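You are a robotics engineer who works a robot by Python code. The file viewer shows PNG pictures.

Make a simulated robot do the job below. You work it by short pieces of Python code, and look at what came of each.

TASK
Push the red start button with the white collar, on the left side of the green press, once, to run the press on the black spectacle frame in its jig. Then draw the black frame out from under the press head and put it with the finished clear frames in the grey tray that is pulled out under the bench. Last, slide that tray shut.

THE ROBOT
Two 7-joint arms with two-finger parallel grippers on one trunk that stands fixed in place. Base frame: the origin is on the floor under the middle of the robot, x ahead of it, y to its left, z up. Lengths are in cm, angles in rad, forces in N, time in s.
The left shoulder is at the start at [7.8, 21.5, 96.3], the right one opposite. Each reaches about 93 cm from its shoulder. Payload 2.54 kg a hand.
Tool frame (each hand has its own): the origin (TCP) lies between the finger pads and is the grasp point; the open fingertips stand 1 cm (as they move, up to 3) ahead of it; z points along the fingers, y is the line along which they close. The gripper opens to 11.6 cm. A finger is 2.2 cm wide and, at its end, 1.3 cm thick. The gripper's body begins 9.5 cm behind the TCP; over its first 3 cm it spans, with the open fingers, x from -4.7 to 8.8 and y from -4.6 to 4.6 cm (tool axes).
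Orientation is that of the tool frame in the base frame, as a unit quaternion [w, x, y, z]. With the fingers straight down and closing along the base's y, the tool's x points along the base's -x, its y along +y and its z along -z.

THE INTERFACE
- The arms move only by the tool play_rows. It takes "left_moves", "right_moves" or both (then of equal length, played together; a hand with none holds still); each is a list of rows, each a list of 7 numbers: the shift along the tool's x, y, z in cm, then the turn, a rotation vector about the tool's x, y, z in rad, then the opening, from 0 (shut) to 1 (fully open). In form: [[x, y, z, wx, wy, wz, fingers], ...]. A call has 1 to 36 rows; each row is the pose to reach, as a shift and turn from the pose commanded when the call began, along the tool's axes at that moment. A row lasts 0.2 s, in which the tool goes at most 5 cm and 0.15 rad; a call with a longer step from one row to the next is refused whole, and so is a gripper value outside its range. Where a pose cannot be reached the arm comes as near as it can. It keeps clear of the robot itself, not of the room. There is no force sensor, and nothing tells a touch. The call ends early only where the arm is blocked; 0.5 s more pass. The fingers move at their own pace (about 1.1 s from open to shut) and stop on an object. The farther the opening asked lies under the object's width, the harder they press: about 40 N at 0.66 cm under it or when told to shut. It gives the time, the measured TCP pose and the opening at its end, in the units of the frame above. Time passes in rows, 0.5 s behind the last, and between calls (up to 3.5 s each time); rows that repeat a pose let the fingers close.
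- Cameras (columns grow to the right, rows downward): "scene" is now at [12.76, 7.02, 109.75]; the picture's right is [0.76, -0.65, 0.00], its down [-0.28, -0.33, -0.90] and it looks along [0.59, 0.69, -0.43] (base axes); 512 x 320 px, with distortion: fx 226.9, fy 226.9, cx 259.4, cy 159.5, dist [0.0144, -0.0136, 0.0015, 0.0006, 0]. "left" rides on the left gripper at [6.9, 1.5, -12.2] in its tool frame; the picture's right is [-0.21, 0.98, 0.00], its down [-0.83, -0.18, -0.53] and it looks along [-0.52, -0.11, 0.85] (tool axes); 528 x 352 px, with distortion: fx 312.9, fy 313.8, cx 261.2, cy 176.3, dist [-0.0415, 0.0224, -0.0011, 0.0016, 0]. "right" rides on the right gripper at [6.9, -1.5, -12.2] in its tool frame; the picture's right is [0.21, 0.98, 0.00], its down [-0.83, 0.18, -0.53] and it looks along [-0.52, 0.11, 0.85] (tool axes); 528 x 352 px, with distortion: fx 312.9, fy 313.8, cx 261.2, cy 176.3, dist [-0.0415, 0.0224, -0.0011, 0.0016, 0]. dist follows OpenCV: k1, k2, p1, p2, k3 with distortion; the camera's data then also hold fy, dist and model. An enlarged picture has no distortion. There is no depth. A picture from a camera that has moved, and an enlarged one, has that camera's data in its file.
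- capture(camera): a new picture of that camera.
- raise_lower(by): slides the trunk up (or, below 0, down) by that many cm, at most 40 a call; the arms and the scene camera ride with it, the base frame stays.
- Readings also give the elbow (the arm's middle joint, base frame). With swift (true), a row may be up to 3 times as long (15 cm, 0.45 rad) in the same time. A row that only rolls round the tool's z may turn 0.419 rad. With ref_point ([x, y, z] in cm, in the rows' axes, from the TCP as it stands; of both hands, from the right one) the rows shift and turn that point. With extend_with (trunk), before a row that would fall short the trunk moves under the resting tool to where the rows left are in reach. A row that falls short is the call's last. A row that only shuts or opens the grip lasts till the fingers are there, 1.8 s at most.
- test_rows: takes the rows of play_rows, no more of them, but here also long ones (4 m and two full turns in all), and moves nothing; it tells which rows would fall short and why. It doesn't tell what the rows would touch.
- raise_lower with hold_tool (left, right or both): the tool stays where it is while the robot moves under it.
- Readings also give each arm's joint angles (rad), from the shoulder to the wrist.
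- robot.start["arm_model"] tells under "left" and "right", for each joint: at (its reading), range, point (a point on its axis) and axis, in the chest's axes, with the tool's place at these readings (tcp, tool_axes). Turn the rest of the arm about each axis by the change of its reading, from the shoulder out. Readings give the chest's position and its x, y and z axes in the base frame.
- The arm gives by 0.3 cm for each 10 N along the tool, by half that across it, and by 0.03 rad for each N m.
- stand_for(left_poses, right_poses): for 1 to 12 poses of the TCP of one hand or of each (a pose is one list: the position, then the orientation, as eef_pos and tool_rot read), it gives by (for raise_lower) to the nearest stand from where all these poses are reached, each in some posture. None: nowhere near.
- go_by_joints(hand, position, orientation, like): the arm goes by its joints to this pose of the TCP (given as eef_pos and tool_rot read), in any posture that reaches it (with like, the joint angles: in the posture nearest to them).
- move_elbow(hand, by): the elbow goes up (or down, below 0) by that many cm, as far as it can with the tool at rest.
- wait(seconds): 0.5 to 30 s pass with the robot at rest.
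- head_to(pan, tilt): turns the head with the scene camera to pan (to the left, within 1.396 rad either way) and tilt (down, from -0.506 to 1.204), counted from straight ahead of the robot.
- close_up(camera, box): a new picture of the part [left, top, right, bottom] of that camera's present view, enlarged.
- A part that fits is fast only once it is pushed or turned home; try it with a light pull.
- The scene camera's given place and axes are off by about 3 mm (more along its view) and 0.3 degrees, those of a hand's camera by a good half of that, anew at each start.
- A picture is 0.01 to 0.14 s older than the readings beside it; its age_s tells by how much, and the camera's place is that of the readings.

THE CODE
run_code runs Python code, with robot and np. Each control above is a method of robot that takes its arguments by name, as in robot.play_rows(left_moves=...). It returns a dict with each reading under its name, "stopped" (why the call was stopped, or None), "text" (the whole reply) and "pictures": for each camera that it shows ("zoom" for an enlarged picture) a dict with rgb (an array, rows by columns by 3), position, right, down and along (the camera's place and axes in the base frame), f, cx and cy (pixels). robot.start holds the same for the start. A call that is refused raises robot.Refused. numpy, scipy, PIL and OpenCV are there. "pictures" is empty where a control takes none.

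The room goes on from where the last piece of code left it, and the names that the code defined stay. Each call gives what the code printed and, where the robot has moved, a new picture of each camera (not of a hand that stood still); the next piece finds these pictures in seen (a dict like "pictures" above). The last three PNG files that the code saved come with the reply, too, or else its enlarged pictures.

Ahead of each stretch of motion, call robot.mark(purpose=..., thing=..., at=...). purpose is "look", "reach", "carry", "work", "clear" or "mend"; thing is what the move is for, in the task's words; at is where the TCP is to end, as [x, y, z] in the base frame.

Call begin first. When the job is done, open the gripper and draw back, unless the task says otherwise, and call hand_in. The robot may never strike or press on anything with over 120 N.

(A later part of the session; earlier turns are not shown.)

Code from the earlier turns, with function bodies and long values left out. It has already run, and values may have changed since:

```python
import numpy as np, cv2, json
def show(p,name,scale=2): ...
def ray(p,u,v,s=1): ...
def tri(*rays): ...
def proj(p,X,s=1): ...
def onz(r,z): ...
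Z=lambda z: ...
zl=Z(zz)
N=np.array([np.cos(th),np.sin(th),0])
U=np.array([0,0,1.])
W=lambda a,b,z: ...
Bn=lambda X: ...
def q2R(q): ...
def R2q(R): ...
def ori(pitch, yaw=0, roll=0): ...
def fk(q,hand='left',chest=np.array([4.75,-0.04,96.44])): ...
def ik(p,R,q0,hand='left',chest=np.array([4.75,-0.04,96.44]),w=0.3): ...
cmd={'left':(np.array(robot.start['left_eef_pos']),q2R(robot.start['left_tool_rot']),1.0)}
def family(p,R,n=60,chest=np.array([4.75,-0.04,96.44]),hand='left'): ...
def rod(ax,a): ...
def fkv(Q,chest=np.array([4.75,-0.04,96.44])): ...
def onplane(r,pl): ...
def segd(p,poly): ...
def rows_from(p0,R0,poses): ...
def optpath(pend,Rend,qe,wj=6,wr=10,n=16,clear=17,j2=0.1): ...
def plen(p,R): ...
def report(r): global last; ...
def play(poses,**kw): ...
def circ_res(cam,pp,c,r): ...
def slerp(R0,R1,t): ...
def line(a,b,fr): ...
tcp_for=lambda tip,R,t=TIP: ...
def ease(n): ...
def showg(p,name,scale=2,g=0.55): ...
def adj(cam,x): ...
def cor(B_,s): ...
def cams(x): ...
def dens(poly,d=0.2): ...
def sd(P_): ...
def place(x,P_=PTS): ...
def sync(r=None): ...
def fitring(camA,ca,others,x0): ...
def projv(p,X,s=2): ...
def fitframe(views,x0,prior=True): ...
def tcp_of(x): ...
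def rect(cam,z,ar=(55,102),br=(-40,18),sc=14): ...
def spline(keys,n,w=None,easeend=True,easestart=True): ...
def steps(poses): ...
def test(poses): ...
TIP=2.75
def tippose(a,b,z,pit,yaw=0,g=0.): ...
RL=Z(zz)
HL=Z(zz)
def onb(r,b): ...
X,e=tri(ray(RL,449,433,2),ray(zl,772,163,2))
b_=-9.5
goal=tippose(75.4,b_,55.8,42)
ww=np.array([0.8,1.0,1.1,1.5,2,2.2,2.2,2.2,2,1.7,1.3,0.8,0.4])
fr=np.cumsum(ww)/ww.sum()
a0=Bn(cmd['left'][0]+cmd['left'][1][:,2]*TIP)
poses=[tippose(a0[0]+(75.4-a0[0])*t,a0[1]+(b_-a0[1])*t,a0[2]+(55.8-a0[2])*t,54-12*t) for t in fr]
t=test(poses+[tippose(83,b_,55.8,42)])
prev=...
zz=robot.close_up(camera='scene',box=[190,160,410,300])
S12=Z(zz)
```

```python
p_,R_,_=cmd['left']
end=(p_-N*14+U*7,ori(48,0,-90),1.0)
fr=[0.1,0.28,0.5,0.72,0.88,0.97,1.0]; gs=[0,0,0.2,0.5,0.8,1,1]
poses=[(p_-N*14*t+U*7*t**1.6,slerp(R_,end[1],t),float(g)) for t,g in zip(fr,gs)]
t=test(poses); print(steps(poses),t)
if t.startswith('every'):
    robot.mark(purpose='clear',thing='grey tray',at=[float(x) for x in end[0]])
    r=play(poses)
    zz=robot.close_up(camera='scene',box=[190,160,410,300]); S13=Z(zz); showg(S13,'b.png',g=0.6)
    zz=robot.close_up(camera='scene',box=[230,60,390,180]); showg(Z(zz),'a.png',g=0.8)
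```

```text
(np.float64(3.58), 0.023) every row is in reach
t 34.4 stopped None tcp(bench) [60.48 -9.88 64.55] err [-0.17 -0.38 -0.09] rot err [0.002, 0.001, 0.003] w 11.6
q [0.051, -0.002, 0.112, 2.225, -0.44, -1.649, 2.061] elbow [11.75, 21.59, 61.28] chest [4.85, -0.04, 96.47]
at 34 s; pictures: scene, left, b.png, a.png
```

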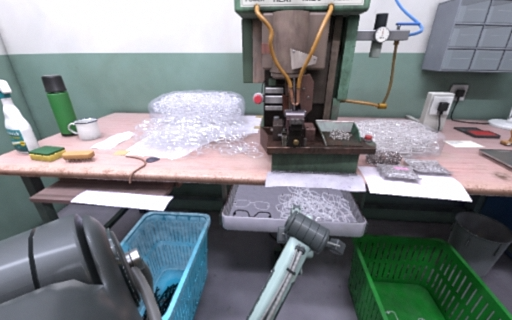

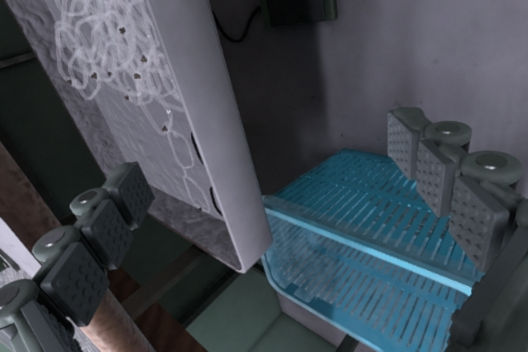

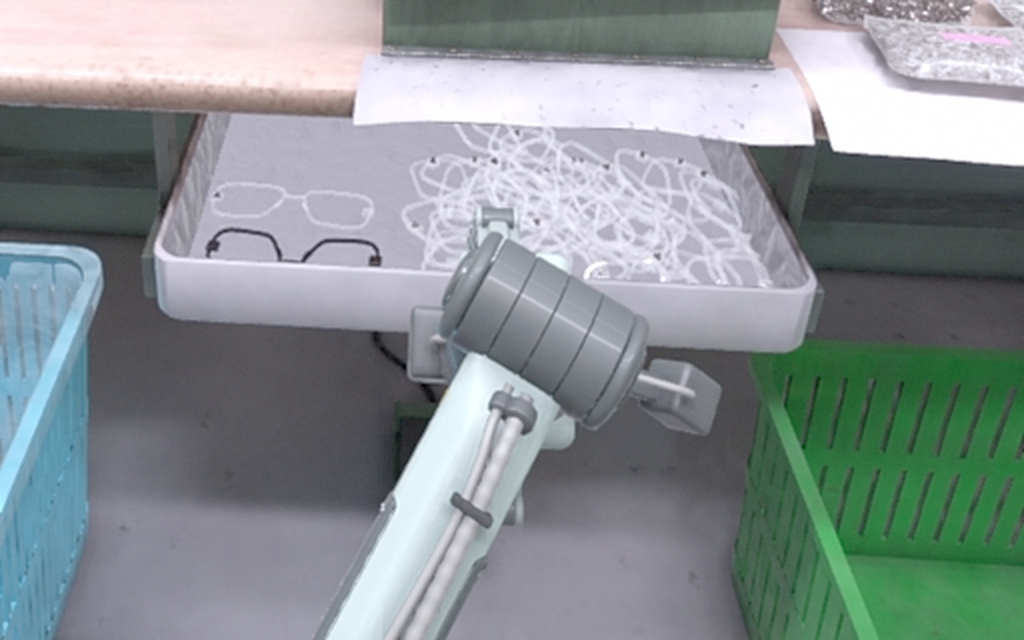

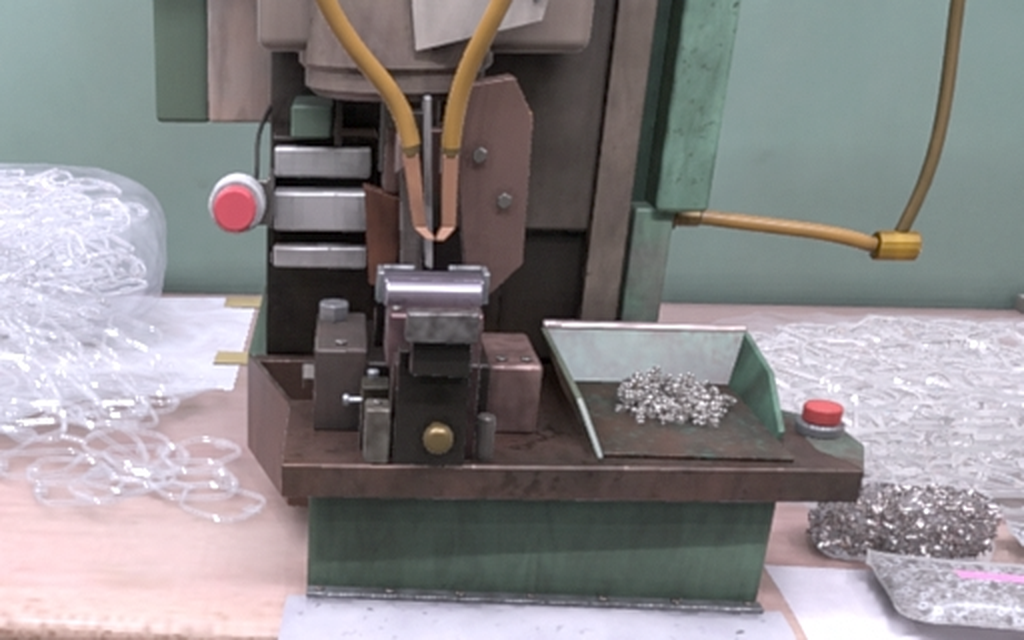

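Request:
hand_in()

```text
Handed in.
```

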